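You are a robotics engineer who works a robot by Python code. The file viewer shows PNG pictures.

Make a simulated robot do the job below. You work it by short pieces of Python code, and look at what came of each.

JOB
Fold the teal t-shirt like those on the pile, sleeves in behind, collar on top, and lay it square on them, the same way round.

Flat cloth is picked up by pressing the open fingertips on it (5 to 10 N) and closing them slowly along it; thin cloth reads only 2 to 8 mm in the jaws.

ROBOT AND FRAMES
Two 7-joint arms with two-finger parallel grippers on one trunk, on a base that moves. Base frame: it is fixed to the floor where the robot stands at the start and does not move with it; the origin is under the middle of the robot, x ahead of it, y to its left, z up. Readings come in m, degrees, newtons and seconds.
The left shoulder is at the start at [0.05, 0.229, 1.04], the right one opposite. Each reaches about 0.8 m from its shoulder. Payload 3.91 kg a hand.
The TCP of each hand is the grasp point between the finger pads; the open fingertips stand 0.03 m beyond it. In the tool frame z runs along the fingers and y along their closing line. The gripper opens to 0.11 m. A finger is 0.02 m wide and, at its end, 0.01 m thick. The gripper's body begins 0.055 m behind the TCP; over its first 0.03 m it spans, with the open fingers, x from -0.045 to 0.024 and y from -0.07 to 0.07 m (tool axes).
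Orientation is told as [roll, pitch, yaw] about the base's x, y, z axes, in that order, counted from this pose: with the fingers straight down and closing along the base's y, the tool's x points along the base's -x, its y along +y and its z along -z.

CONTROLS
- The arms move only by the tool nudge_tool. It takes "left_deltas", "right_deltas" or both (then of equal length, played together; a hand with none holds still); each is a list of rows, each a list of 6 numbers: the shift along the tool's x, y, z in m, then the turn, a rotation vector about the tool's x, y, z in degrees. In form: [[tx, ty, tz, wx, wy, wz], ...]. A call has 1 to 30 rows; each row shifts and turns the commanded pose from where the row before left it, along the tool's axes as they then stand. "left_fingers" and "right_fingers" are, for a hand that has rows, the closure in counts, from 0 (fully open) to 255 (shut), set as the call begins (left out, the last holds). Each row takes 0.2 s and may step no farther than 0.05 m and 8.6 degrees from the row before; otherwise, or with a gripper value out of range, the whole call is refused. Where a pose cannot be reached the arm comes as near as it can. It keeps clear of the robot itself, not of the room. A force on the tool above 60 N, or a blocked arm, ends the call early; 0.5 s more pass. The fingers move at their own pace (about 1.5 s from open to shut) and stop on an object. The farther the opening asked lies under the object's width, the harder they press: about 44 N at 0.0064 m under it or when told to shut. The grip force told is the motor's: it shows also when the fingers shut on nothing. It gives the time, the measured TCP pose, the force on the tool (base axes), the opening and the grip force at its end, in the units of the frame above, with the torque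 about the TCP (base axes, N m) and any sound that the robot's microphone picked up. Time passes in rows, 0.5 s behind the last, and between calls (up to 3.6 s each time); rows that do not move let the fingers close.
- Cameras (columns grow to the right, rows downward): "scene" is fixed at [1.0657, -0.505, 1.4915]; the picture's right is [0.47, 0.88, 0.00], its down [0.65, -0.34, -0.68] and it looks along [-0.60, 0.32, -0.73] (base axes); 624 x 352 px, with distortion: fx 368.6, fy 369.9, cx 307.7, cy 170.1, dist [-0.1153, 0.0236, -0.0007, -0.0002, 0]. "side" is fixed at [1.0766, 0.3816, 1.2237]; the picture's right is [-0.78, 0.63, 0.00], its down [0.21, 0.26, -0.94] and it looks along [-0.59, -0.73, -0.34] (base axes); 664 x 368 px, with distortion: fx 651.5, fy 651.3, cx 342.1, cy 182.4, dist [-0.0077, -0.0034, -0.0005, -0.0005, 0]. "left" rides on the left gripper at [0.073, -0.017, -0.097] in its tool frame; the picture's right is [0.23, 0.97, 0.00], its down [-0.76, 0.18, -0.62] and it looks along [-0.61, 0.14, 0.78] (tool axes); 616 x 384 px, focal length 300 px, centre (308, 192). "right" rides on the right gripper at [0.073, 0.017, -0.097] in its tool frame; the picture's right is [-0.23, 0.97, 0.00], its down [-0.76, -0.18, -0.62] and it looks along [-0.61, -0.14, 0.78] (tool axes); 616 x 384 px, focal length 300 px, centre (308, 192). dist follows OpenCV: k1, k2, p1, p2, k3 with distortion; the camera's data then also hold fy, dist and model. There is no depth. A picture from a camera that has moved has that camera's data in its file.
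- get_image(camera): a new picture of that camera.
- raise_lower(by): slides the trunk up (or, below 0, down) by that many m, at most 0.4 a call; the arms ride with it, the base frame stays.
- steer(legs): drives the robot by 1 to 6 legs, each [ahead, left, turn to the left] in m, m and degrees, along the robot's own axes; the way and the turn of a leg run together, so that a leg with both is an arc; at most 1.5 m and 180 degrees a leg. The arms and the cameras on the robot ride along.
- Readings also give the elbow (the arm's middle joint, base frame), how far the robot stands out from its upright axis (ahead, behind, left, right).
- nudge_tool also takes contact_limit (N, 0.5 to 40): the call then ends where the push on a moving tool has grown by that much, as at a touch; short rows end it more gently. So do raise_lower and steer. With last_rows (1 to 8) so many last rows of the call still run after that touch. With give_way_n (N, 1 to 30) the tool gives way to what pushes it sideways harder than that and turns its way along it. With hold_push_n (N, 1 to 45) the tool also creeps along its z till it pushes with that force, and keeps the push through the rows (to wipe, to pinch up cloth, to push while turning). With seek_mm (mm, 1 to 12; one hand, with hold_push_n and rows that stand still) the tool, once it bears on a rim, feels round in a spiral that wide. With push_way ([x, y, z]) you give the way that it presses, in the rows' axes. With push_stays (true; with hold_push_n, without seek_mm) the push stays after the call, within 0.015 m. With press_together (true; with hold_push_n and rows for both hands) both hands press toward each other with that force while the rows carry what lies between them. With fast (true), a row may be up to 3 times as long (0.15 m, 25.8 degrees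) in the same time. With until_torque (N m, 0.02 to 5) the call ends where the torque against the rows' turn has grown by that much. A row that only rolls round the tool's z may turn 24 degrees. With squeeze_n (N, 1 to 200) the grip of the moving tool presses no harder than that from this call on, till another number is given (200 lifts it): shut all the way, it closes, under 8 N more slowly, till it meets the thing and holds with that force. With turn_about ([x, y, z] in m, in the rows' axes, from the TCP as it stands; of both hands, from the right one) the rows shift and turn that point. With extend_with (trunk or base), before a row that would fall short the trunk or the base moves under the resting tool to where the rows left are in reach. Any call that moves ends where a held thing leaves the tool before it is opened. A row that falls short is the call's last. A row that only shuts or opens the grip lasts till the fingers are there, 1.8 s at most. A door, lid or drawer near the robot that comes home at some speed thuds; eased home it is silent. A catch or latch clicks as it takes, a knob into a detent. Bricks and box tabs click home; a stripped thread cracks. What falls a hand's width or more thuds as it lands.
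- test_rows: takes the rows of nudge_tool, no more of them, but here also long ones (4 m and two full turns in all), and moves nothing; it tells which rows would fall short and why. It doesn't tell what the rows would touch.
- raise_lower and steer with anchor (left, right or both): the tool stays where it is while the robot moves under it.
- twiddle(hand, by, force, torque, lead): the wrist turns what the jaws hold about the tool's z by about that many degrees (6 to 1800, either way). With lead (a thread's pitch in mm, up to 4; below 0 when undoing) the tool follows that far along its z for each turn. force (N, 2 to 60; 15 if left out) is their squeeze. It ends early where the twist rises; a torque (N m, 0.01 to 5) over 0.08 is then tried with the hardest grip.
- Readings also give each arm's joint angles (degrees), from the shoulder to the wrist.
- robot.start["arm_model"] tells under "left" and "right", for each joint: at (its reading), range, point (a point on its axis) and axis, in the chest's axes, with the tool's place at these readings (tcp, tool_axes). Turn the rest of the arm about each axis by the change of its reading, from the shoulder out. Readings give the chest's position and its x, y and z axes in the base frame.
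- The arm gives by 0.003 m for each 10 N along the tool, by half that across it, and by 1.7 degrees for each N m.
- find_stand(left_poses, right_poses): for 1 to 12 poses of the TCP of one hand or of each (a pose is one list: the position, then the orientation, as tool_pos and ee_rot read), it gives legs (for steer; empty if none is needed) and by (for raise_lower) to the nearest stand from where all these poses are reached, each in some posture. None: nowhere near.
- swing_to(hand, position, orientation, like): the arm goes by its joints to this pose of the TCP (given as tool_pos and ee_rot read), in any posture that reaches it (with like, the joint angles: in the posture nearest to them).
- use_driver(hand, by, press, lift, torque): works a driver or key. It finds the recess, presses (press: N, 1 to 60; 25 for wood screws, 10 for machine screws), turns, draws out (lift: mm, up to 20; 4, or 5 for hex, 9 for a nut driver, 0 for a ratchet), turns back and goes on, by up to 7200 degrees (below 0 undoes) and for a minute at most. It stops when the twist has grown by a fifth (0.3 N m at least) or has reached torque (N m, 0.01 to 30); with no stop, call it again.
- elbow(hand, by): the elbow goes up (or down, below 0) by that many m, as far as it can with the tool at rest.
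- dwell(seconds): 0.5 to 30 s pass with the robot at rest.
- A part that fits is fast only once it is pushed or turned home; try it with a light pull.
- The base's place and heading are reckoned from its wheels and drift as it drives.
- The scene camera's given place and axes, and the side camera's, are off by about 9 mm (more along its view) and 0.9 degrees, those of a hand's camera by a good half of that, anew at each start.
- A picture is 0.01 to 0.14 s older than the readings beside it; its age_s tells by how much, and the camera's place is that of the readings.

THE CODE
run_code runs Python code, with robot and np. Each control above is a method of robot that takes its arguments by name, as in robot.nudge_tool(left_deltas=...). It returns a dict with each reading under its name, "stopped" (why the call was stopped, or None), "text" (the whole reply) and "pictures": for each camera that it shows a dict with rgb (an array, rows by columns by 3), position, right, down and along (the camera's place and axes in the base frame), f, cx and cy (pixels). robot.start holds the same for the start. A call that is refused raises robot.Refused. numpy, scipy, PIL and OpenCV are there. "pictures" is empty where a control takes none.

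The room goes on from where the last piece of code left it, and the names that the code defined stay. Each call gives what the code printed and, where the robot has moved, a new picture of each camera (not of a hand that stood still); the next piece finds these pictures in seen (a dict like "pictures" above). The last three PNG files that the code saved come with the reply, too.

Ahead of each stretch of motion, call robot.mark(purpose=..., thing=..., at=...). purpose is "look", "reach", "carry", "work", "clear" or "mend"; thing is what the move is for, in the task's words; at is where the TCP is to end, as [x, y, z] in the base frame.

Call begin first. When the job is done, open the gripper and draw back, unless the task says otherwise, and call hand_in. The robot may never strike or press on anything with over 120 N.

Request:
begin()

```text
The code runs in /workdir/runs/start0.
t: 0.0
left_tool_pos: [0.4708, 0.0269, 1.0297]
left_ee_rot: [-0.1, 0.2, 0.2]
left_contact_force: [0.0, 0.0, 0.0]
left_wrist_torque: [0.0, 0.0, 0.0]
left_gripper_width: 0.11
left_gripper_force: 0.1
left_joint angles: [117.0, 14.2, -95.8, 77.6, -64.4, 96.5, -116.2]
left_elbow: [0.3229, 0.2861, 1.1771]
right_tool_pos: [0.2991, -0.2918, 1.1041]
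right_ee_rot: [-0.5, -0.2, -0.2]
right_contact_force: [0.0, 0.0, 0.0]
right_wrist_torque: [0.0, 0.0, 0.0]
right_gripper_width: 0.11
right_gripper_force: 0.0
right_joint angles: [-3.1, 124.0, 38.6, 115.3, -44.4, 101.2, -136.9]
right_elbow: [0.075, -0.4791, 1.2231]
trunk travel left (down, up): [-0.26, 0.243]
robot x, y, heading: [0.0009, -0.0028, 0.0]
stands out: [0.52, 0.3, 0.35, 0.55]
chest position: [-0.0001, 0.0001, 1.0401]
chest axes: [[1.0, 0.0, 0.0], [0.0, 1.0, 0.0], [0.0, 0.0, 1.0]]
at 0 s; pictures: scene, right, left, side
```

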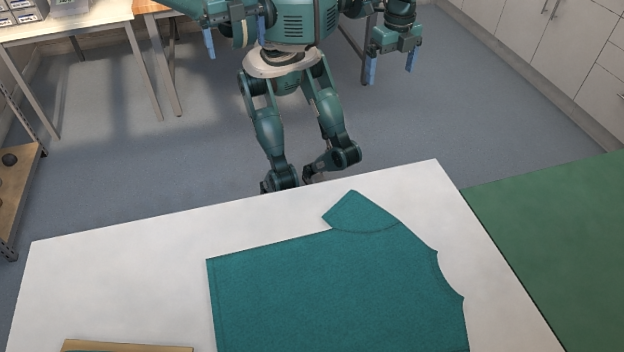

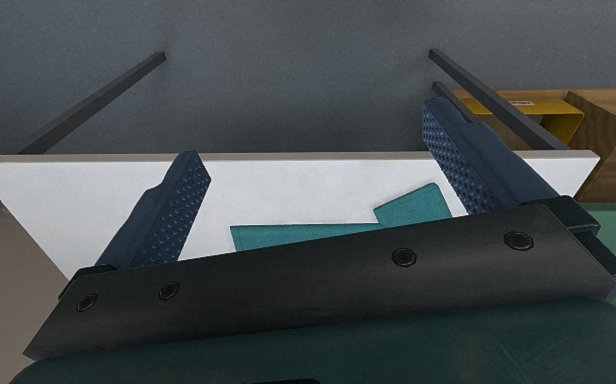

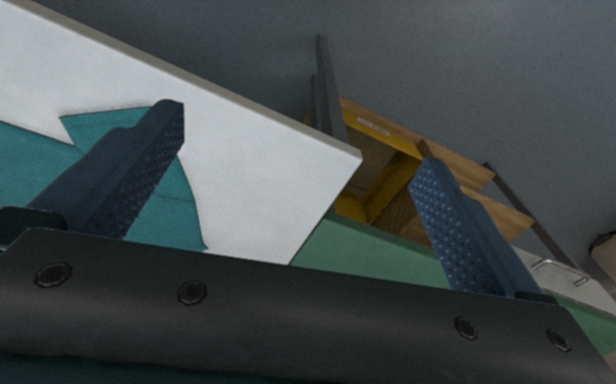

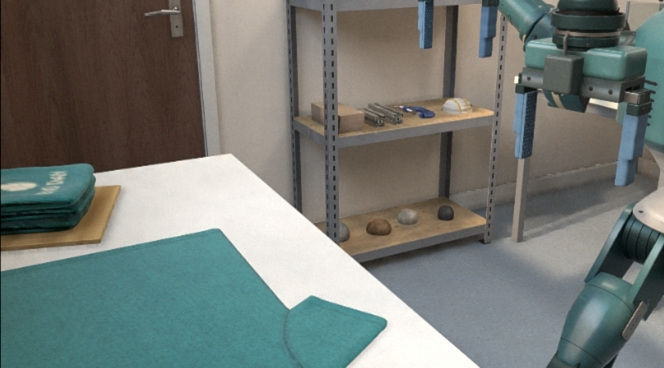

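```python
import numpy as np, cv2
from PIL import Image
print(robot.start.keys())
P=robot.start['pictures']
for k,v in P.items():
    print(k,{a:(b if a!='rgb' else b.shape) for a,b in v.items()})
print(robot.start['arm_model'])
for k in ['scene','side']:
    im=Image.fromarray(P[k]['rgb']); im.resize((im.width*3,im.height*3),Image.LANCZOS).save(f'{k}_big.png')
print([m for m in dir(robot) if not m.startswith('_')])
```

```text
dict_keys(['stopped', 'text', 't', 'left_tool_pos', 'left_ee_rot', 'left_contact_force', 'left_wrist_torque', 'left_gripper_width', 'left_gripper_force', 'left_joint angles', 'left_elbow', 'right_tool_pos', 'right_ee_rot', 'right_contact_force', 'right_wrist_torque', 'right_gripper_width', 'right_gripper_force', 'right_joint angles', 'right_elbow', 'trunk travel left (down, up)', 'robot x, y, heading', 'stands out', 'chest position', 'chest axes', 'pictures', 'arm_model'])
scene {'position': array([ 1.0657, -0.505 ,  1.4915]), 'right': array([0.471 , 0.8821, 0.    ]), 'down': array([ 0.6455, -0.3447, -0.6815]), 'along': array([-0.6012,  0.321 , -0.7318]), 'f': 368.6, 'cx': 307.7, 'cy': 170.1, 'fy': 369.9, 'dist': array([-0.1153,  0.0236, -0.0007, -0.0002,  0.    ]), 'model': 'radial', 'age_s': 0.039, 'rgb': (352, 624, 3)}
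right {'position': array([ 0.2262, -0.2744,  1.2013]), 'right': array([ 0.2304,  0.973 , -0.0063]), 'down': array([ 0.7585, -0.1755,  0.6276]), 'along': array([ 0.6096, -0.1494, -0.7785]), 'f': 299.7, 'cx': 308.0, 'cy': 192.0, 'age_s': 0.041, 'rgb': (384, 616, 3)}
left {'position': array([0.3978, 0.0111, 1.1281]), 'right': array([-2.305e-01,  9.731e-01, -6.000e-04]), 'down': array([0.7631, 0.1812, 0.6204]), 'along': array([ 0.6038,  0.1425, -0.7843]), 'f': 299.7, 'cx': 308.0, 'cy': 192.0, 'age_s': 0.036, 'rgb': (384, 616, 3)}
side {'position': array([1.0766, 0.3816, 1.2237]), 'right': array([-0.7761,  0.6307,  0.    ]), 'down': array([ 0.2122,  0.2611, -0.9417]), 'along': array([-0.5939, -0.7308, -0.3364]), 'f': 651.5, 'cx': 342.1, 'cy': 182.4, 'fy': 651.3, 'dist': array([-0.0077, -0.0034, -0.0005, -0.0005,  0.    ]), 'model': 'radial', 'age_s': 0.039, 'rgb': (368, 664, 3)}
{'left': {'at': [117.0, 14.15, -95.81, 77.6, -64.39, 96.53, -116.2], 'range': [[-66.0, 170.0], [-23.0, 147.0], [-147.0, 147.0], [2.0, 144.0], [-164.0, 164.0], [-115.0, 115.0], [-172.0, 172.0]], 'point': [[0.05, 0.1646, 0.0], [0.05, 0.229, 0.0], [0.1304, 0.2517, 0.0409], [0.3231, 0.2855, 0.1369], [0.3813, 0.209, 0.1563], [0.4714, 0.0275, 0.1796], [0.4712, 0.0274, 0.1246]], 'axis': [[0.0, -1.0, 0.0], [-0.454, 0.0, 0.891], [-0.864, -0.2445, -0.4402], [0.4296, 0.0982, -0.8977], [-0.442, 0.8897, -0.1142], [0.8958, 0.4445, -0.0043], [0.0037, 0.0023, 1.0]], 'slides': [False, False, False, False, False, False, False], 'tcp': [0.4707, 0.0271, -0.0104], 'tool_axes': [[-1.0, -0.0033, 0.0037], [-0.0033, 1.0, -0.0023], [-0.0037, -0.0023, -1.0]]}, 'right': {'at': [-3.06, 123.97, 38.58, 115.26, -44.39, 101.2, -136.93], 'range': [[-66.0, 170.0], [-23.0, 147.0], [-147.0, 147.0], [2.0, 144.0], [-164.0, 164.0], [-115.0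, 115.0], [-172.0, 172.0]], 'point': [[0.05, -0.1646, 0.0], [0.05, -0.229, 0.0], [0.0528, -0.3061, 0.0519], [0.0754, -0.4791, 0.1825], [0.1518, -0.4269, 0.215], [0.2983, -0.2904, 0.254], [0.2985, -0.2909, 0.199]], 'axis': [[0.0, -1.0, 0.0], [-0.9986, 0.0, 0.0534], [0.0298, -0.8293, 0.558], [-0.5882, 0.4368, 0.6806], [0.7182, 0.669, 0.1913], [-0.6804, 0.7328, -0.0084], [0.0035, -0.0083, -1.0]], 'slides': [False, False, False, False, False, False, False], 'tcp': [0.299, -0.292, 0.064], 'tool_axes': [[-1.0, 0.0034, -0.0035], [0.0034, 1.0, -0.0082], [0.0035, -0.0083, -1.0]]}}
['Refused', 'start']
at 0 s; pictures: scene_big.png, side_big.png
```

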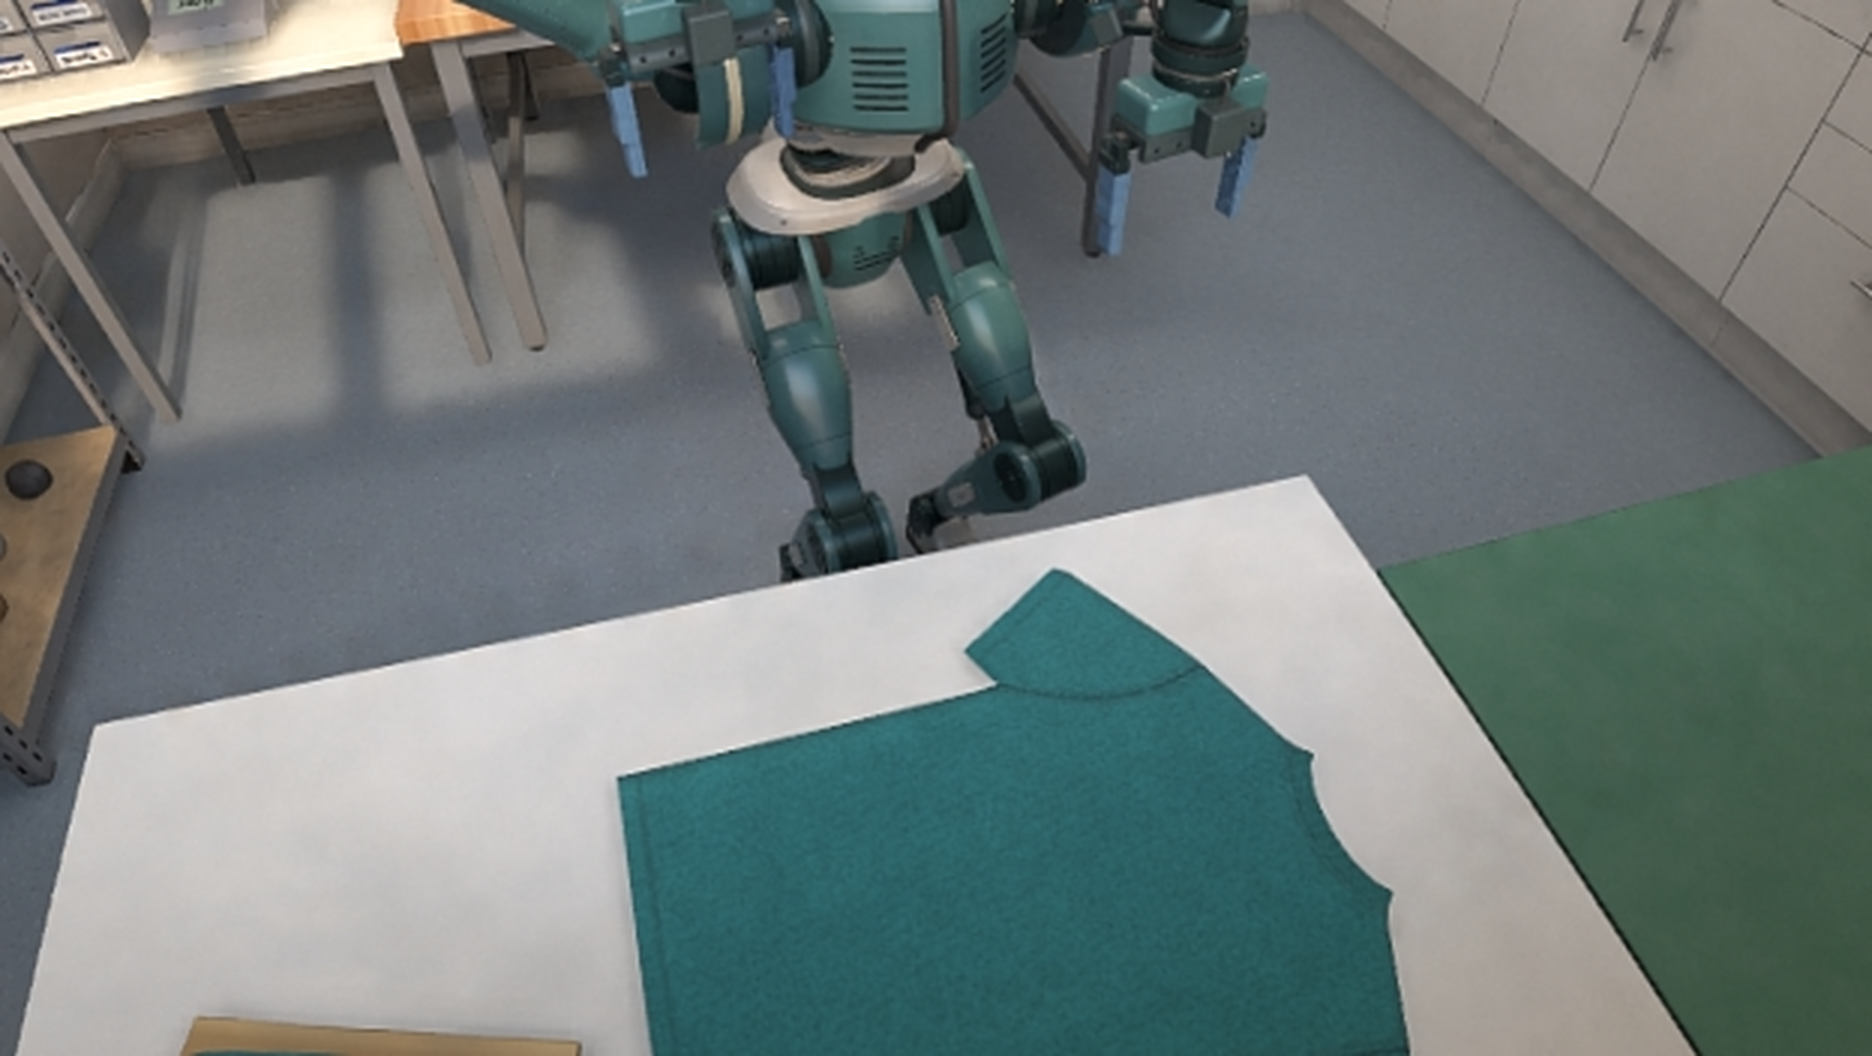

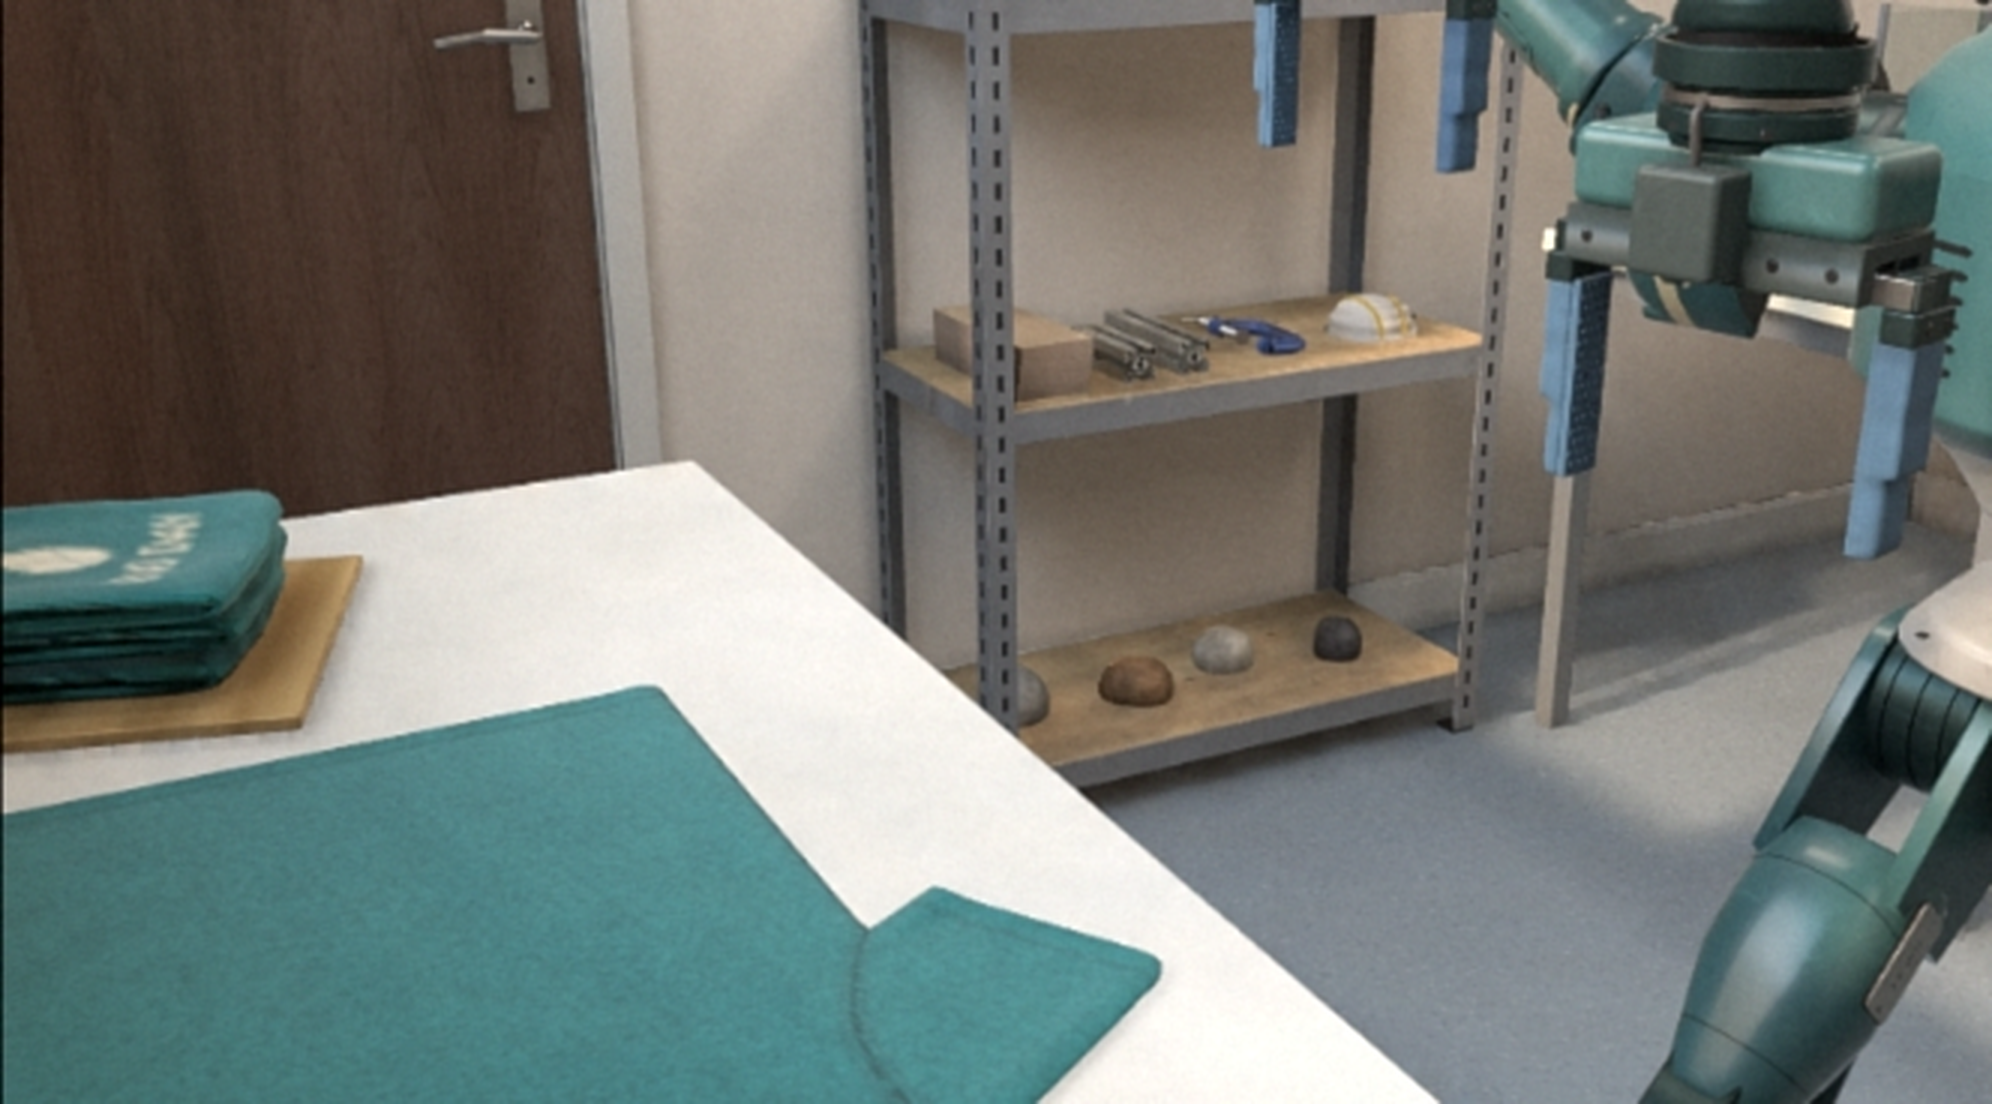

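```python
def ray(c,u,v):
    fy=c.get('fy',c['f'])
    K=np.array([[c['f'],0,c['cx']],[0,fy,c['cy']],[0,0,1.]])
    d=c.get('dist',None)
    if d is None: x=(u-c['cx'])/c['f']; y=(v-c['cy'])/fy
    else:
        x,y=cv2.undistortPointsIter(np.array([[[u,v]]],float),K,np.array(d),None,None,(3,100,1e-9))[0,0]
    r=x*np.array(c['right'])+y*np.array(c['down'])+np.array(c['along'])
    return np.array(c['position']),r/np.linalg.norm(r)
def onz(c,u,v,z):
    o,r=ray(c,u,v); return o+r*(z-o[2])/r[2]
def tri(obs):
    A=np.zeros((3,3));b=np.zeros(3);R=[]
    for c,u,v in obs:
        o,r=ray(c,u,v);M=np.eye(3)-np.outer(r,r);A+=M;b+=M@o;R.append((o,M))
    p=np.linalg.solve(A,b);return p,[np.linalg.norm(M@(p-o)) for o,M in R]
def proj(c,p):
    p=np.atleast_2d(p)-np.array(c['position'])
    X=p@np.array(c['right']);Y=p@np.array(c['down']);Z=p@np.array(c['along'])
    x=X/Z;y=Y/Z
    d=c.get('dist',None)
    if d is not None:
        r2=x*x+y*y;k=1+d[0]*r2+d[1]*r2**2+d[4]*r2**3
        x,y=x*k+2*d[2]*x*y+d[3]*(r2+2*x*x),y*k+d[2]*(r2+2*y*y)+2*d[3]*x*y
    return np.stack([c['f']*x+c['cx'],c.get('fy',c['f'])*y+c['cy']],-1),Z
np.set_printoptions(precision=4,suppress=True,linewidth=150)
b=lambda u,v:((u+.5)/3-.5,(v+.5)/3-.5)
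pairs={'tabcorner':((95,727),(692,461)),'hem':((618,776),(660,686)),'sl1':((965,651),(935,886)),'sl2':((1058,568),(1162,965)),'pit':((998,685),(868,930)),'board1':((197,1017),(362,556)),'board2':((580,1043),(300,722))}
for k,(s,d) in pairs.items():
    print(k,*tri([(P['scene'],*b(*s)),(P['side'],*b(*d))]))
print(tri([(P['scene'],*b(1307,475)),(P['left'],362,152),(P['right'],600,152)]))
print(tri([(P['scene'],*b(618,776)),(P['right'],230,226)]))
print(tri([(P['scene'],*b(965,651)),(P['right'],374,209),(P['left'],59,117)]))
```

```text
tabcorner [ 0.3827 -0.8764  0.7874] [np.float64(0.0017424747455394136), np.float64(0.0017424747455394086)]
hem [ 0.6119 -0.513   0.7892] [np.float64(0.0016783434684420487), np.float64(0.0016783434684417887)]
sl1 [ 0.6302 -0.2373  0.79  ] [np.float64(0.004086257109288224), np.float64(0.004086257109288269)]
sl2 [ 0.5941 -0.1275  0.7892] [np.float64(0.0029978971451406593), np.float64(0.0029978971451408275)]
pit [ 0.6697 -0.2303  0.7871] [np.float64(0.0025491456607379817), np.float64(0.0025491456607378933)]
board1 [ 0.6604 -0.8159  0.7921] [np.float64(0.0005997420215712623), np.float64(0.0005997420215714007)]
board2 [ 0.7813 -0.5943  0.7882] [np.float64(0.0009035443920998028), np.float64(0.000903544392099788)]
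(array([0.5965, 0.1423, 0.7634]), [np.float64(0.009516265307957045), np.float64(0.008071088461807686), np.float64(0.0015932183635300613)])
(array([ 0.6055, -0.5192,  0.7812]), [np.float64(0.006404011440330194), np.float64(0.006404011440329907)])
(array([ 0.6239, -0.2428,  0.7825]), [np.float64(0.009208408814752003), np.float64(0.0014925093055945583), np.float64(0.008301450474854366)])
at 0 s; pictures: none, as the robot has not moved
```

```python
def ortho(c,z,xr=(0.3,1.4),yr=(-1.1,0.3),s=800,grid=True):
    # picture: up = +x, left = +y
    xs=np.arange(xr[1],xr[0],-1/s);ys=np.arange(yr[1],yr[0],-1/s)
    X,Y=np.meshgrid(xs,ys,indexing='ij')
    pts=np.stack([X.ravel(),Y.ravel(),np.full(X.size,z)],-1)
    uv,Z=proj(c,pts)
    pp=pts-np.array(c['position'])
    rr=np.hypot(pp@np.array(c['right']),pp@np.array(c['down']))/np.maximum(Z,1e-6)
    uv[(Z<=0)|(rr>1.5)]=-10
    im=cv2.remap(c['rgb'],uv[:,0].reshape(X.shape).astype('f4'),uv[:,1].reshape(X.shape).astype('f4'),cv2.INTER_CUBIC)
    im=np.ascontiguousarray(im)
    if grid:
        ov=im.copy()
        for x in np.arange(np.ceil(xr[0]*10-1e-6)/10,xr[1],0.1):
            r=int(round((xr[1]-x)*s));cv2.line(ov,(0,r),(im.shape[1],r),(255,0,0),1);cv2.putText(im,f'{x:.1f}',(2,r-2),0,0.5,(255,255,0),1);cv2.putText(ov,f'{x:.1f}',(2,r-2),0,0.5,(255,255,0),1)
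        for y in np.arange(np.ceil(yr[0]*10-1e-6)/10,yr[1],0.1):
            q=int(round((yr[1]-y)*s));cv2.line(ov,(q,0),(q,im.shape[0]),(255,0,0),1);cv2.putText(im,f'{y:.1f}',(q+2,14),0,0.5,(255,255,0),1);cv2.putText(ov,f'{y:.1f}',(q+2,14),0,0.5,(255,255,0),1)
        im=cv2.addWeighted(im,0.6,ov,0.4,0)
    return im
def save(im,n,k=1):
    im=Image.fromarray(im)
    if k!=1: im=im.resize((int(im.width*k),int(im.height*k)),Image.LANCZOS)
    im.save(n)
save(ortho(P['scene'],0.785),'o_scene.png');save(ortho(P['side'],0.785),'o_side.png')
save(P['side']['rgb'][150:260,0:135],'pile.png',8)
```

```text
at 0 s; pictures: o_scene.png, o_side.png, pile.png
```

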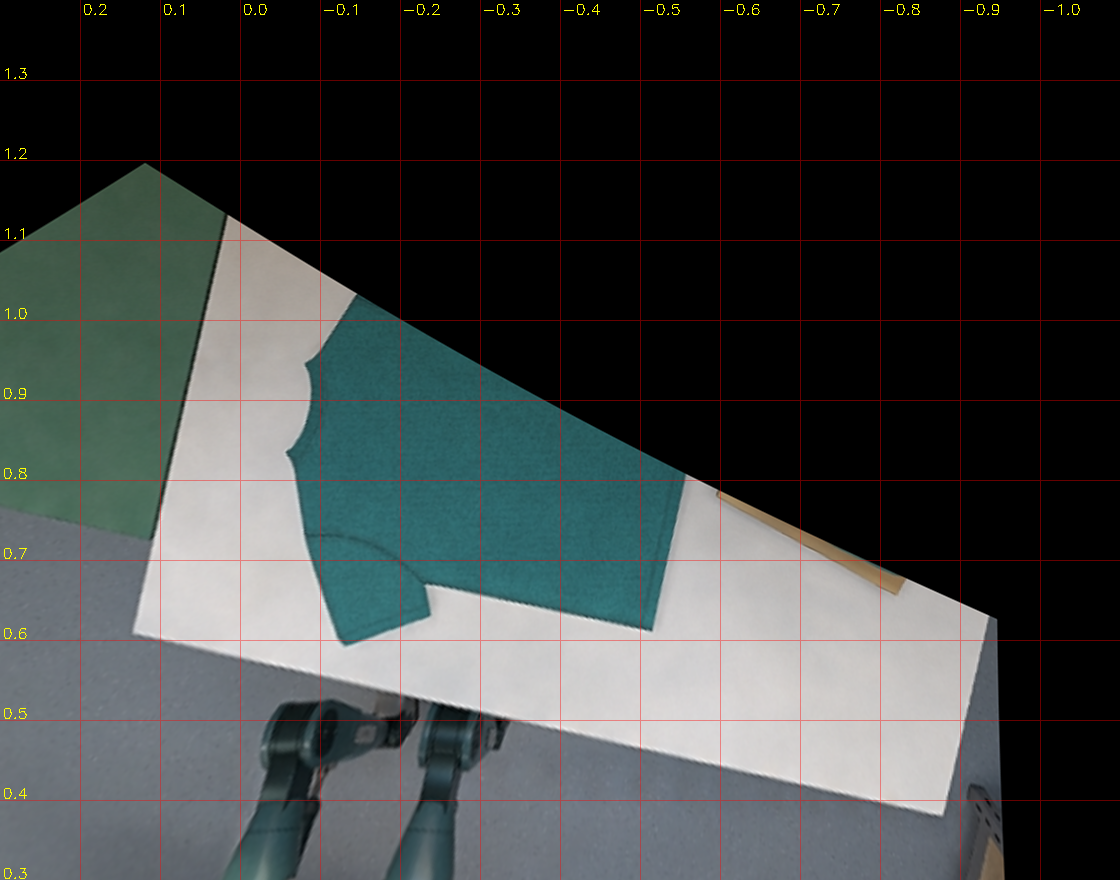

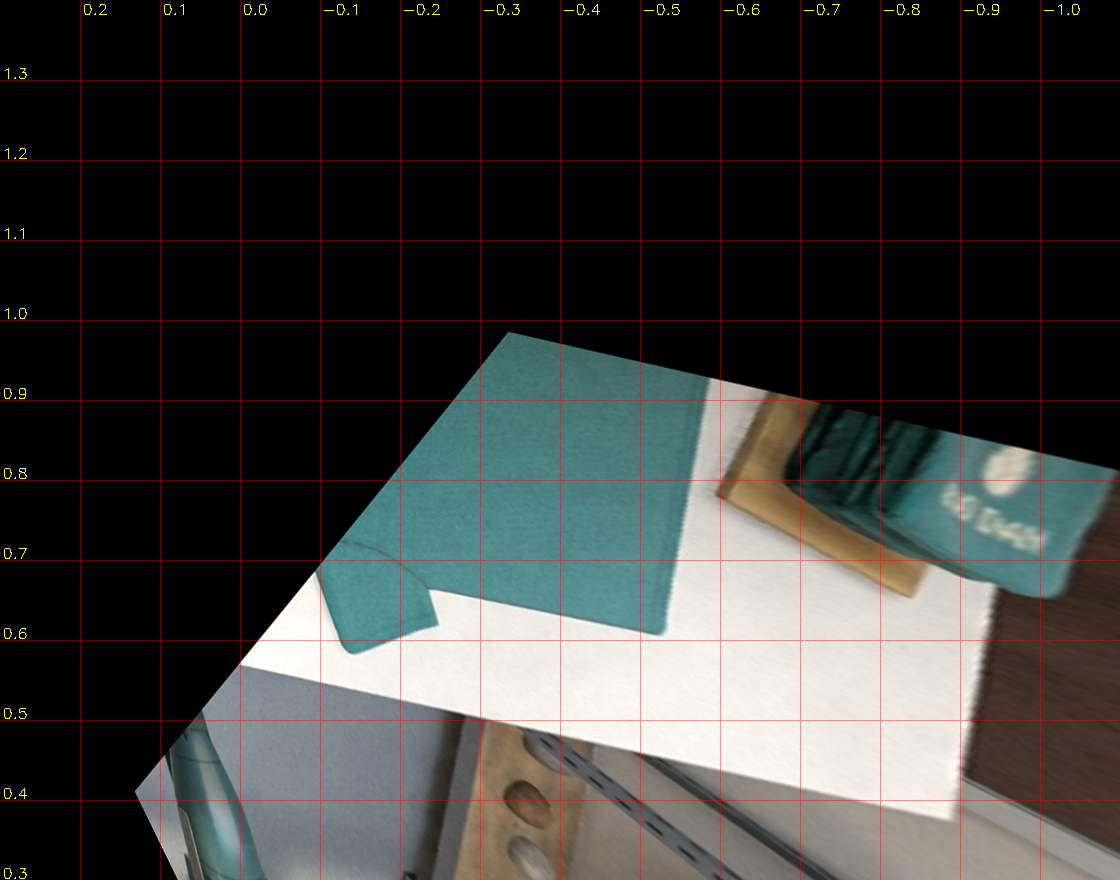

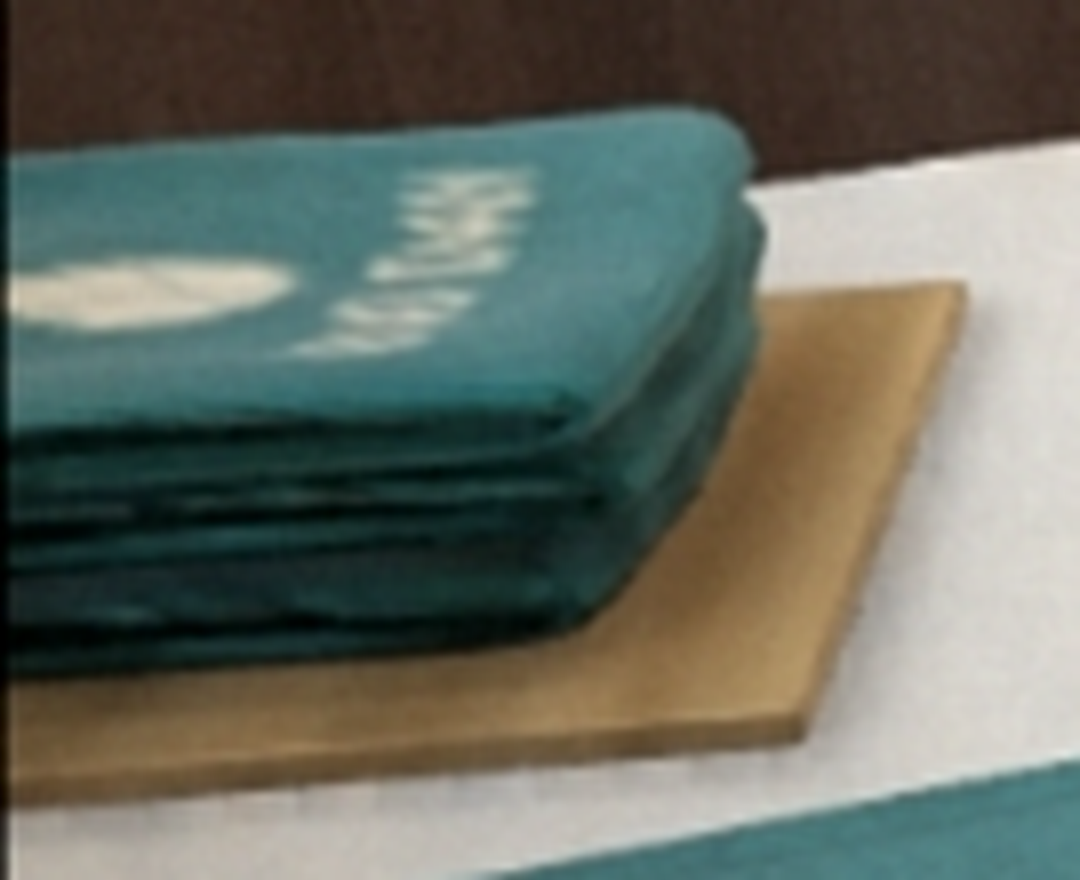

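```python
from scipy.optimize import least_squares
sc=P['scene']
def sym(pl,pr):
    f=lambda q: np.r_[proj(sc,[q[0],q[1],q[2]])[0][0]-b(*pl),proj(sc,[q[0],-q[1],q[2]])[0][0]-b(*pr)]
    r=least_squares(f,[0.1,0.1,0.5]);return r.x,r.fun
print('knee',sym((1040,465),(850,540)))
print('thigh',sym((990,310),(805,385)))
print('hip',sym((940,205),(760,255)))
def ony(c,u,v,y=0):
    o,r=ray(c,u,v);return o+r*(y-o[1])/r[1]
for n,p in dict(ring_front=(915,205),ring_front2=(930,195),chest=(950,120),chest2=(950,20),pelvis=(875,250)).items(): print(n,ony(sc,*b(*p)))
# pile corners in side camera
q=lambda u,v:((u+.5)/8-.5,(v+.5)/8-.5+150)
for n,p in dict(b_top1=(965,285),b_top2=(805,712),b_bot2=(803,742),b_left=(10,770),pile_bot=(590,625),pile_botl=(10,675)).items():
    print(n,[onz(P['side'],*q(*p),z) for z in (0.783,0.79)])
for z in (0.83,0.84,0.85,0.86):
    print(z,onz(P['side'],*q(590,410),z),onz(P['side'],*q(720,120),z),onz(P['side'],*q(10,420),z),onz(P['side'],*q(10,155),z))
save(ortho(P['side'],0.845,xr=(0.55,1.0),yr=(-1.0,-0.5),s=2000),'o_pile.png')
save(P['scene']['rgb'][0:210,190:430],'robot.png',5)
```

```text
knee (array([0.1876, 0.1446, 0.4238]), array([ 0.0305,  0.0779, -0.0286, -0.0731]))
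thigh (array([0.055 , 0.1376, 0.5908]), array([ 0.6736,  2.0346, -0.6438, -1.907 ]))
hip (array([-0.0787,  0.1299,  0.6919]), array([-0.1096, -0.3834,  0.107 ,  0.3606]))
ring_front [0.0982 0.     0.8231]
ring_front2 [0.1335 0.     0.8546]
chest [0.1747 0.     0.9616]
chest2 [0.1716 0.     1.0623]
pelvis [-0.0119  0.      0.6986]
b_top1 [array([ 0.6514, -0.841 ,  0.783 ]), array([ 0.6582, -0.8216,  0.79  ])]
b_top2 [array([ 0.7736, -0.6128,  0.783 ]), array([ 0.7784, -0.597 ,  0.79  ])]
b_bot2 [array([ 0.7791, -0.5987,  0.783 ]), array([ 0.7838, -0.5832,  0.79  ])]
b_left [array([ 0.906 , -0.6844,  0.783 ]), array([ 0.9087, -0.6675,  0.79  ])]
pile_bot [array([ 0.7931, -0.685 ,  0.783 ]), array([ 0.7976, -0.6681,  0.79  ])]
pile_botl [array([ 0.8946, -0.7341,  0.783 ]), array([ 0.8975, -0.7164,  0.79  ])]
0.83 [ 0.7867 -0.685   0.83  ] [ 0.6981 -0.8636  0.83  ] [ 0.8822 -0.755   0.83  ] [ 0.8393 -0.9435  0.83  ]
0.84 [ 0.794  -0.6579  0.84  ] [ 0.7077 -0.832   0.84  ] [ 0.8871 -0.7261  0.84  ] [ 0.8454 -0.9099  0.84  ]
0.85 [ 0.8014 -0.6308  0.85  ] [ 0.7173 -0.8004  0.85  ] [ 0.8921 -0.6973  0.85  ] [ 0.8514 -0.8762  0.85  ]
0.86 [ 0.8088 -0.6038  0.86  ] [ 0.7269 -0.7687  0.86  ] [ 0.897  -0.6684  0.86  ] [ 0.8574 -0.8426  0.86  ]
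at 0 s; pictures: o_pile.png, robot.png
```

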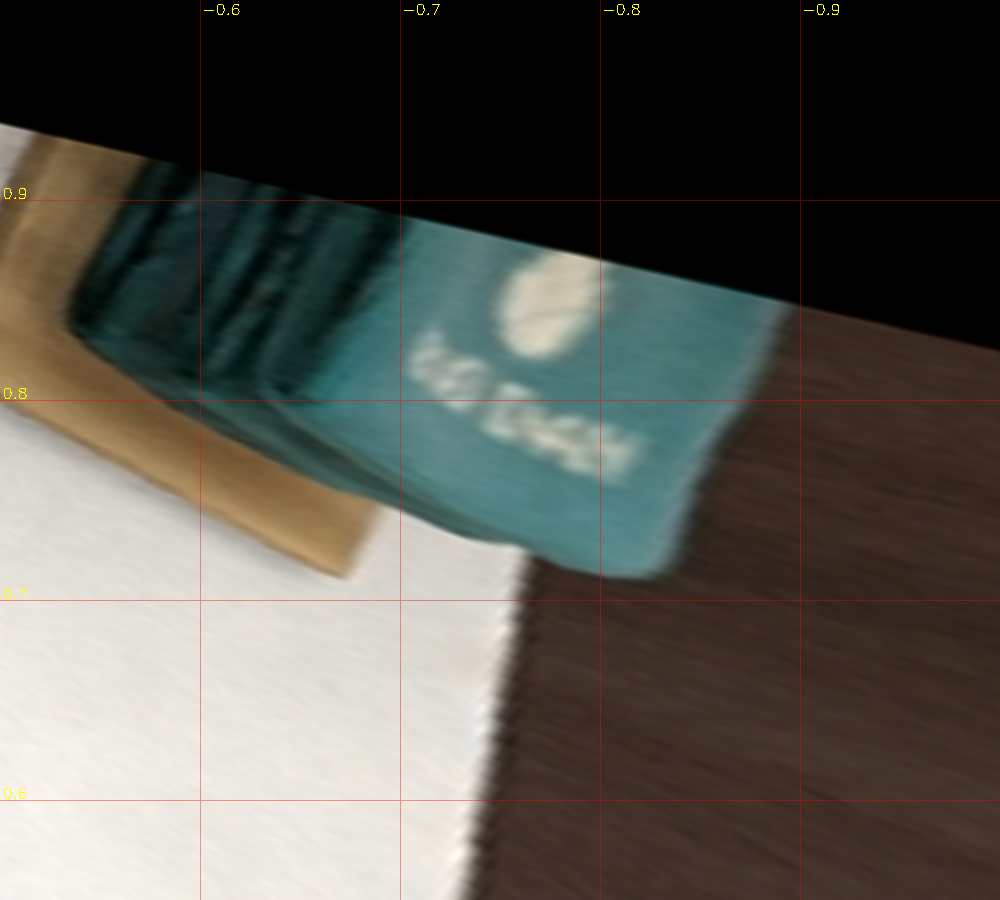

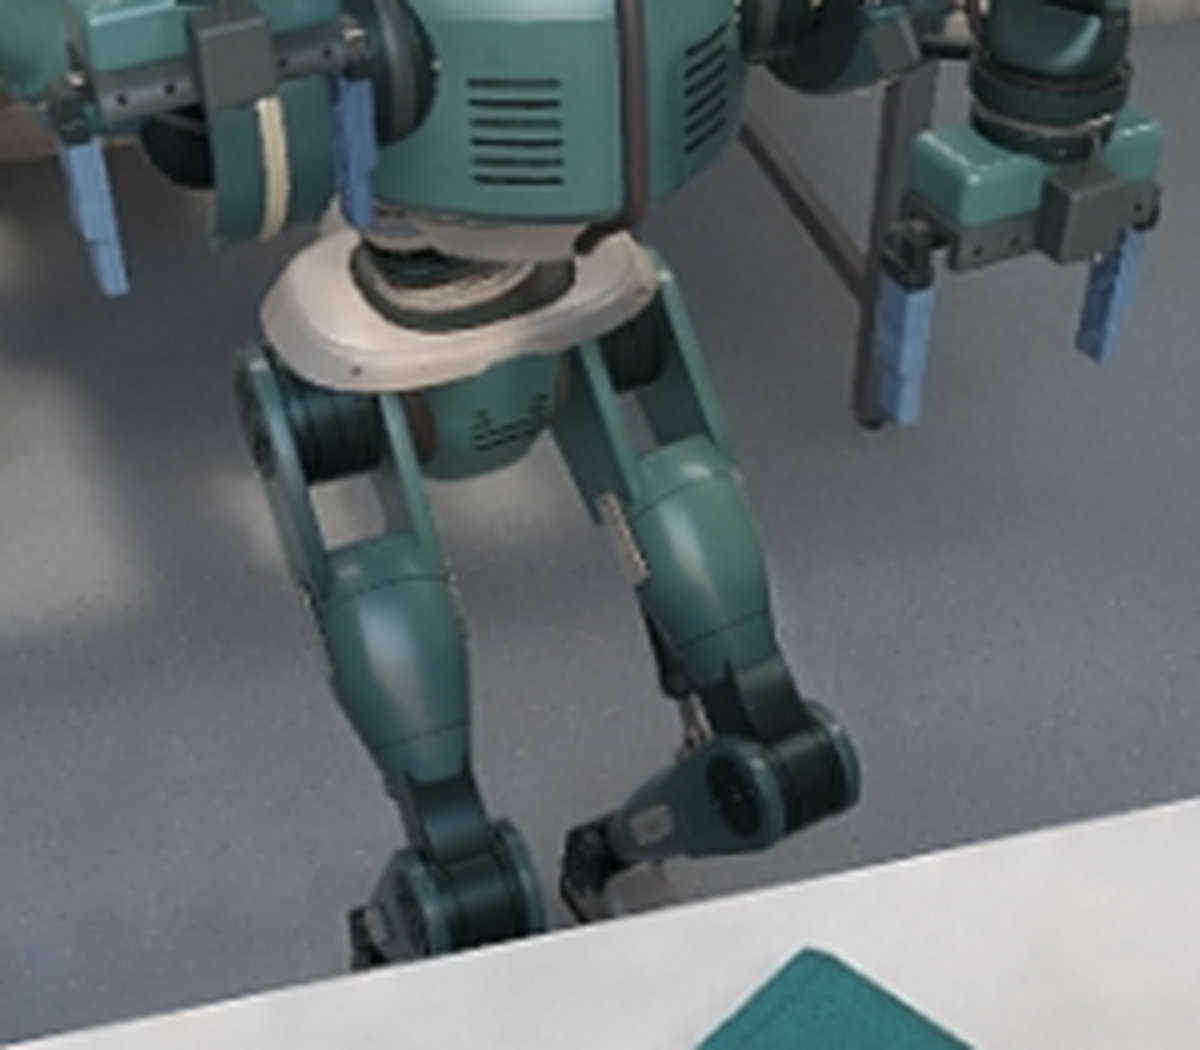

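```python
from scipy.spatial.transform import Rotation as Rot, Slerp
R0=np.diag([-1.,1,-1])
def e2R(e): return Rot.from_euler('xyz',e,degrees=True).as_matrix()@R0
def R2e(R): return Rot.from_matrix(R@R0).as_euler('xyz',degrees=True)
last=dict(robot.start)
def upd(r,show=True):
    global last
    last.update({k:v for k,v in r.items() if k!='pictures'})
    if show:
        print('t',r.get('t'),'stopped',r.get('stopped'))
        for h in ('left','right'):
            if h+'_tool_pos' in r: print(h,np.array(r[h+'_tool_pos']),r[h+'_ee_rot'],'F',r[h+'_contact_force'],'w',r[h+'_gripper_width'],r[h+'_gripper_force'],'q',r.get(h+'_joint angles'))
    return r
def pose(h): return np.array(last[h+'_tool_pos'],float),e2R(last[h+'_ee_rot'])
def leg_to(x,y,hd):
    x0,y0,h0=last['robot x, y, heading'];d=np.array([x-x0,y-y0]);th=np.radians(hd-h0)
    a=np.radians(h0)+th/2;k=1 if abs(th)<1e-6 else (th/2)/np.sin(th/2)
    return [float(k*(np.cos(a)*d[0]+np.sin(a)*d[1])),float(k*(-np.sin(a)*d[0]+np.cos(a)*d[1])),float(hd-h0)]
L=leg_to(0.195,-0.197,-12);print(L)
robot.mark(purpose='reach',thing='teal t-shirt',at=[0.62,-0.14,0.81])
r=upd(robot.steer(legs=[L]));print(r['text'])
```

```text
[0.21372654229429905, -0.17316349557291172, -12.0]
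t 2.2 stopped None
left [ 0.6554 -0.2635  1.0299] [-0.1, 0.2, -11.9] F [0.2, 0.0, -0.1] w 0.11 0.0 q [117.0, 14.1, -95.8, 77.6, -64.4, 96.6, -116.2]
right [ 0.421  -0.5395  1.1045] [-0.5, -0.2, -12.2] F [0.0, 0.3, -0.1] w 0.11 0.1 q [-3.1, 124.0, 38.6, 115.2, -44.4, 101.2, -136.9]
t: 2.2
left_tool_pos: [0.6554, -0.2635, 1.0299]
left_ee_rot: [-0.1, 0.2, -11.9]
left_contact_force: [0.2, 0.0, -0.1]
left_wrist_torque: [0.01, 0.03, 0.01]
left_gripper_width: 0.11
left_gripper_force: 0.0
left_joint angles: [117.0, 14.1, -95.8, 77.6, -64.4, 96.6, -116.2]
left_elbow: [0.5649, 0.0199, 1.1769]
right_tool_pos: [0.421, -0.5395, 1.1045]
right_ee_rot: [-0.5, -0.2, -12.2]
right_contact_force: [0.0, 0.3, -0.1]
right_wrist_torque: [-0.04, 0.01, 0.0]
right_gripper_width: 0.11
right_gripper_force: 0.1
right_joint angles: [-3.1, 124.0, 38.6, 115.2, -44.4, 101.2, -136.9]
right_elbow: [0.1629, -0.6761, 1.2231]
trunk travel left (down, up): [-0.26, 0.243]
robot x, y, heading: [0.1891, -0.1932, -11.8]
stands out: [0.52, 0.3, 0.35, 0.55]
chest position: [0.1894, -0.1919, 1.0403]
chest axes: [[0.978, -0.2087, 0.0004], [0.2087, 0.978, -0.0005], [-0.0003, 0.0005, 1.0]]
at 2 s; pictures: scene, right, left, side
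```

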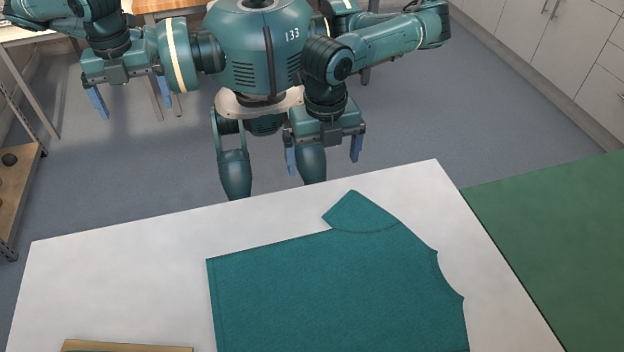

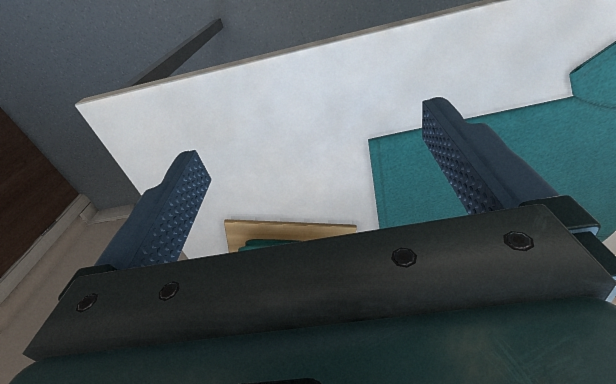

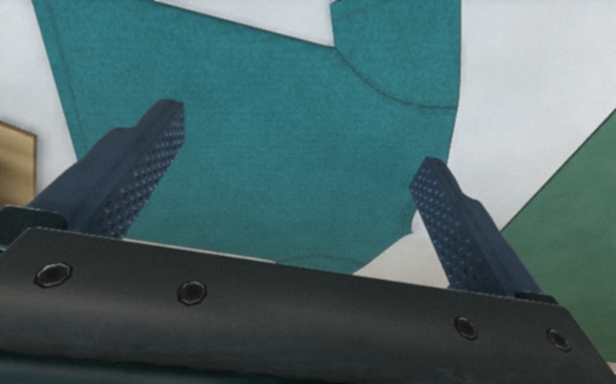

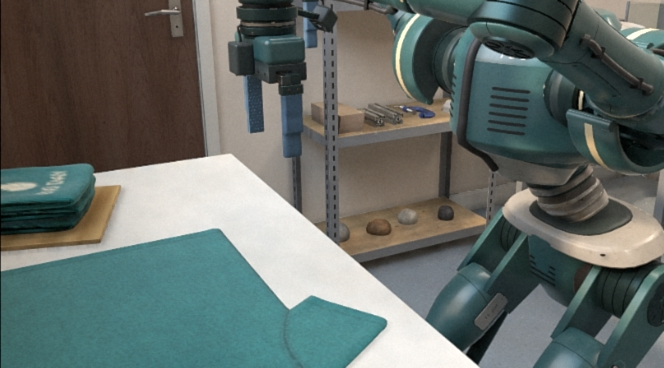

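```python
from scipy.interpolate import PchipInterpolator, CubicSpline
HIST=[dict(P),dict(seen)]
def rows_from(poses,start):
    p0,Ra=start;rows=[]
    for p,R in poses:
        d=Ra.T@(np.array(p)-p0);w=Rot.from_matrix(Ra.T@R).as_rotvec(degrees=True)
        rows.append([float(x) for x in np.r_[d,w]]);p0,Ra=np.array(p),R
    return rows
def sample(wps,ts,knots=None):
    # wps: list of (p,R); ts in 0..1
    ps=np.array([w[0] for w in wps]);Rs=Rot.from_matrix(np.array([w[1] for w in wps]))
    if knots is None:
        d=np.linalg.norm(np.diff(ps,axis=0),axis=1)+0.15*(Rs[:-1].inv()*Rs[1:]).magnitude()+1e-6
        knots=np.r_[0,np.cumsum(d)]/d.sum()
    knots=np.array(knots,float);knots[-1]=1
    f=PchipInterpolator(knots,ps);sl=Slerp(knots,Rs);ts=np.clip(ts,0,1)
    return [(f(t),sl(t).as_matrix()) for t in ts]
def ease(n,a=0.2):
    t=np.linspace(0,1,2001);v=np.minimum(1,np.minimum(t,1-t)/a+0.15);s=np.r_[0,np.cumsum((v[1:]+v[:-1])/2)];s/=s[-1]
    return np.interp(np.arange(1,n+1)/n,t,s)
def plan(left=None,right=None,step=0.04,ang=7.5,n=None,knots=None,start=None):
    W={h:[(start or {}).get(h) or pose(h)]+[(np.array(p,float),R) for p,R in w] for h,w in (('left',left),('right',right)) if w}
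    for m in ([n] if n else range(2,200)):
        out={h+'_deltas':rows_from(sample(w,ease(m),knots),w[0]) for h,w in W.items()}
        A=np.vstack(list(out.values()))
        if n or (np.linalg.norm(A[:,:3],axis=1).max()<=step and np.linalg.norm(A[:,3:],axis=1).max()<=ang): return out
def O(tilt=0,yaw=-12,roll=0): return e2R([roll,-tilt,yaw])
def cnt(w): return int(round(255*(1-w/0.11)))
pl=plan(left=[([0.63,-0.19,0.99],O(30))],right=[([0.58,-0.53,1.05],O(30))])
print(len(pl['left_deltas']));print(robot.test_rows(**pl)['text'])
robot.mark(purpose='reach',thing='teal t-shirt',at=[0.62,-0.14,0.81])
r=upd(robot.nudge_tool(**pl))
```

```text
5
every row is in reach
t 3.7 stopped None
left [ 0.6298 -0.1912  0.9898] [-0.2, -30.0, -11.8] F [0.4, 0.2, 0.1] w 0.11 0.1 q [123.2, 34.2, -102.3, 121.0, -93.1, 79.6, -92.9]
right [ 0.5804 -0.531   1.0494] [-0.2, -29.8, -12.1] F [-0.3, 0.1, -0.1] w 0.11 0.1 q [-18.9, 132.6, 37.6, 116.7, -72.7, 62.3, -127.5]
at 4 s; pictures: scene, right, left, side
```

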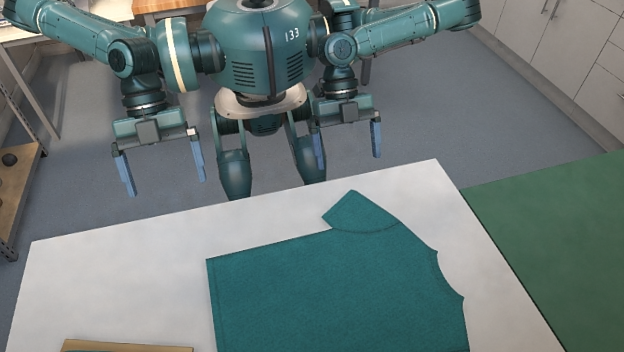

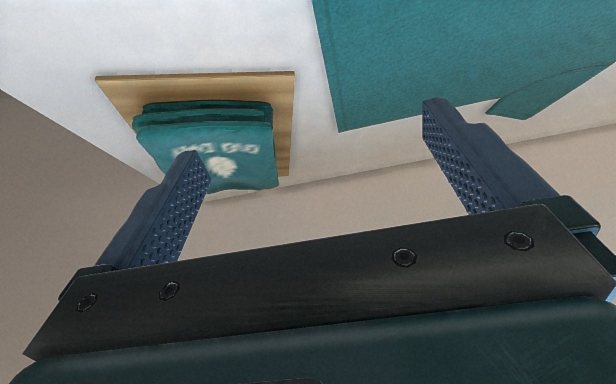

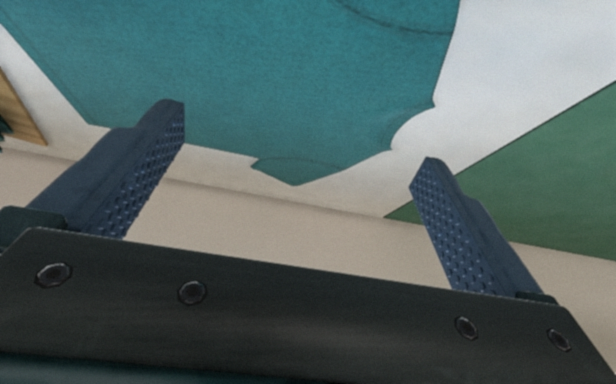

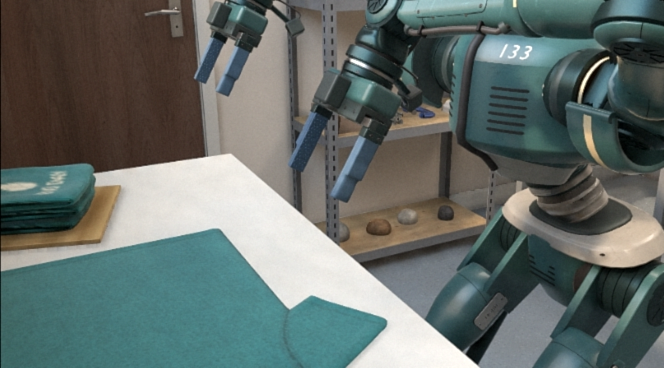

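```python
HIST.append(dict(seen))
S2=dict(seen)
save(S2['right']['rgb'][55:215,85:315],'pile_r.png',6)
save(ortho(S2['right'],0.835,xr=(0.6,1.15),yr=(-1.05,-0.5),s=1800),'o_pile.png')
a=ortho(S2['right'],0.782,xr=(0.45,1.35),yr=(-1.0,0.1),s=700);c=ortho(S2['left'],0.782,xr=(0.45,1.35),yr=(-1.0,0.1),s=700)
d=ortho(HIST[1]['right'],0.782,xr=(0.45,1.35),yr=(-1.0,0.1),s=700);e=ortho(HIST[1]['left'],0.782,xr=(0.45,1.35),yr=(-1.0,0.1),s=700)
save(np.vstack([np.hstack([c,a]),np.hstack([e,d])]),'o_all.png')
```

```text
at 4 s; pictures: pile_r.png, o_pile.png, o_all.png
```

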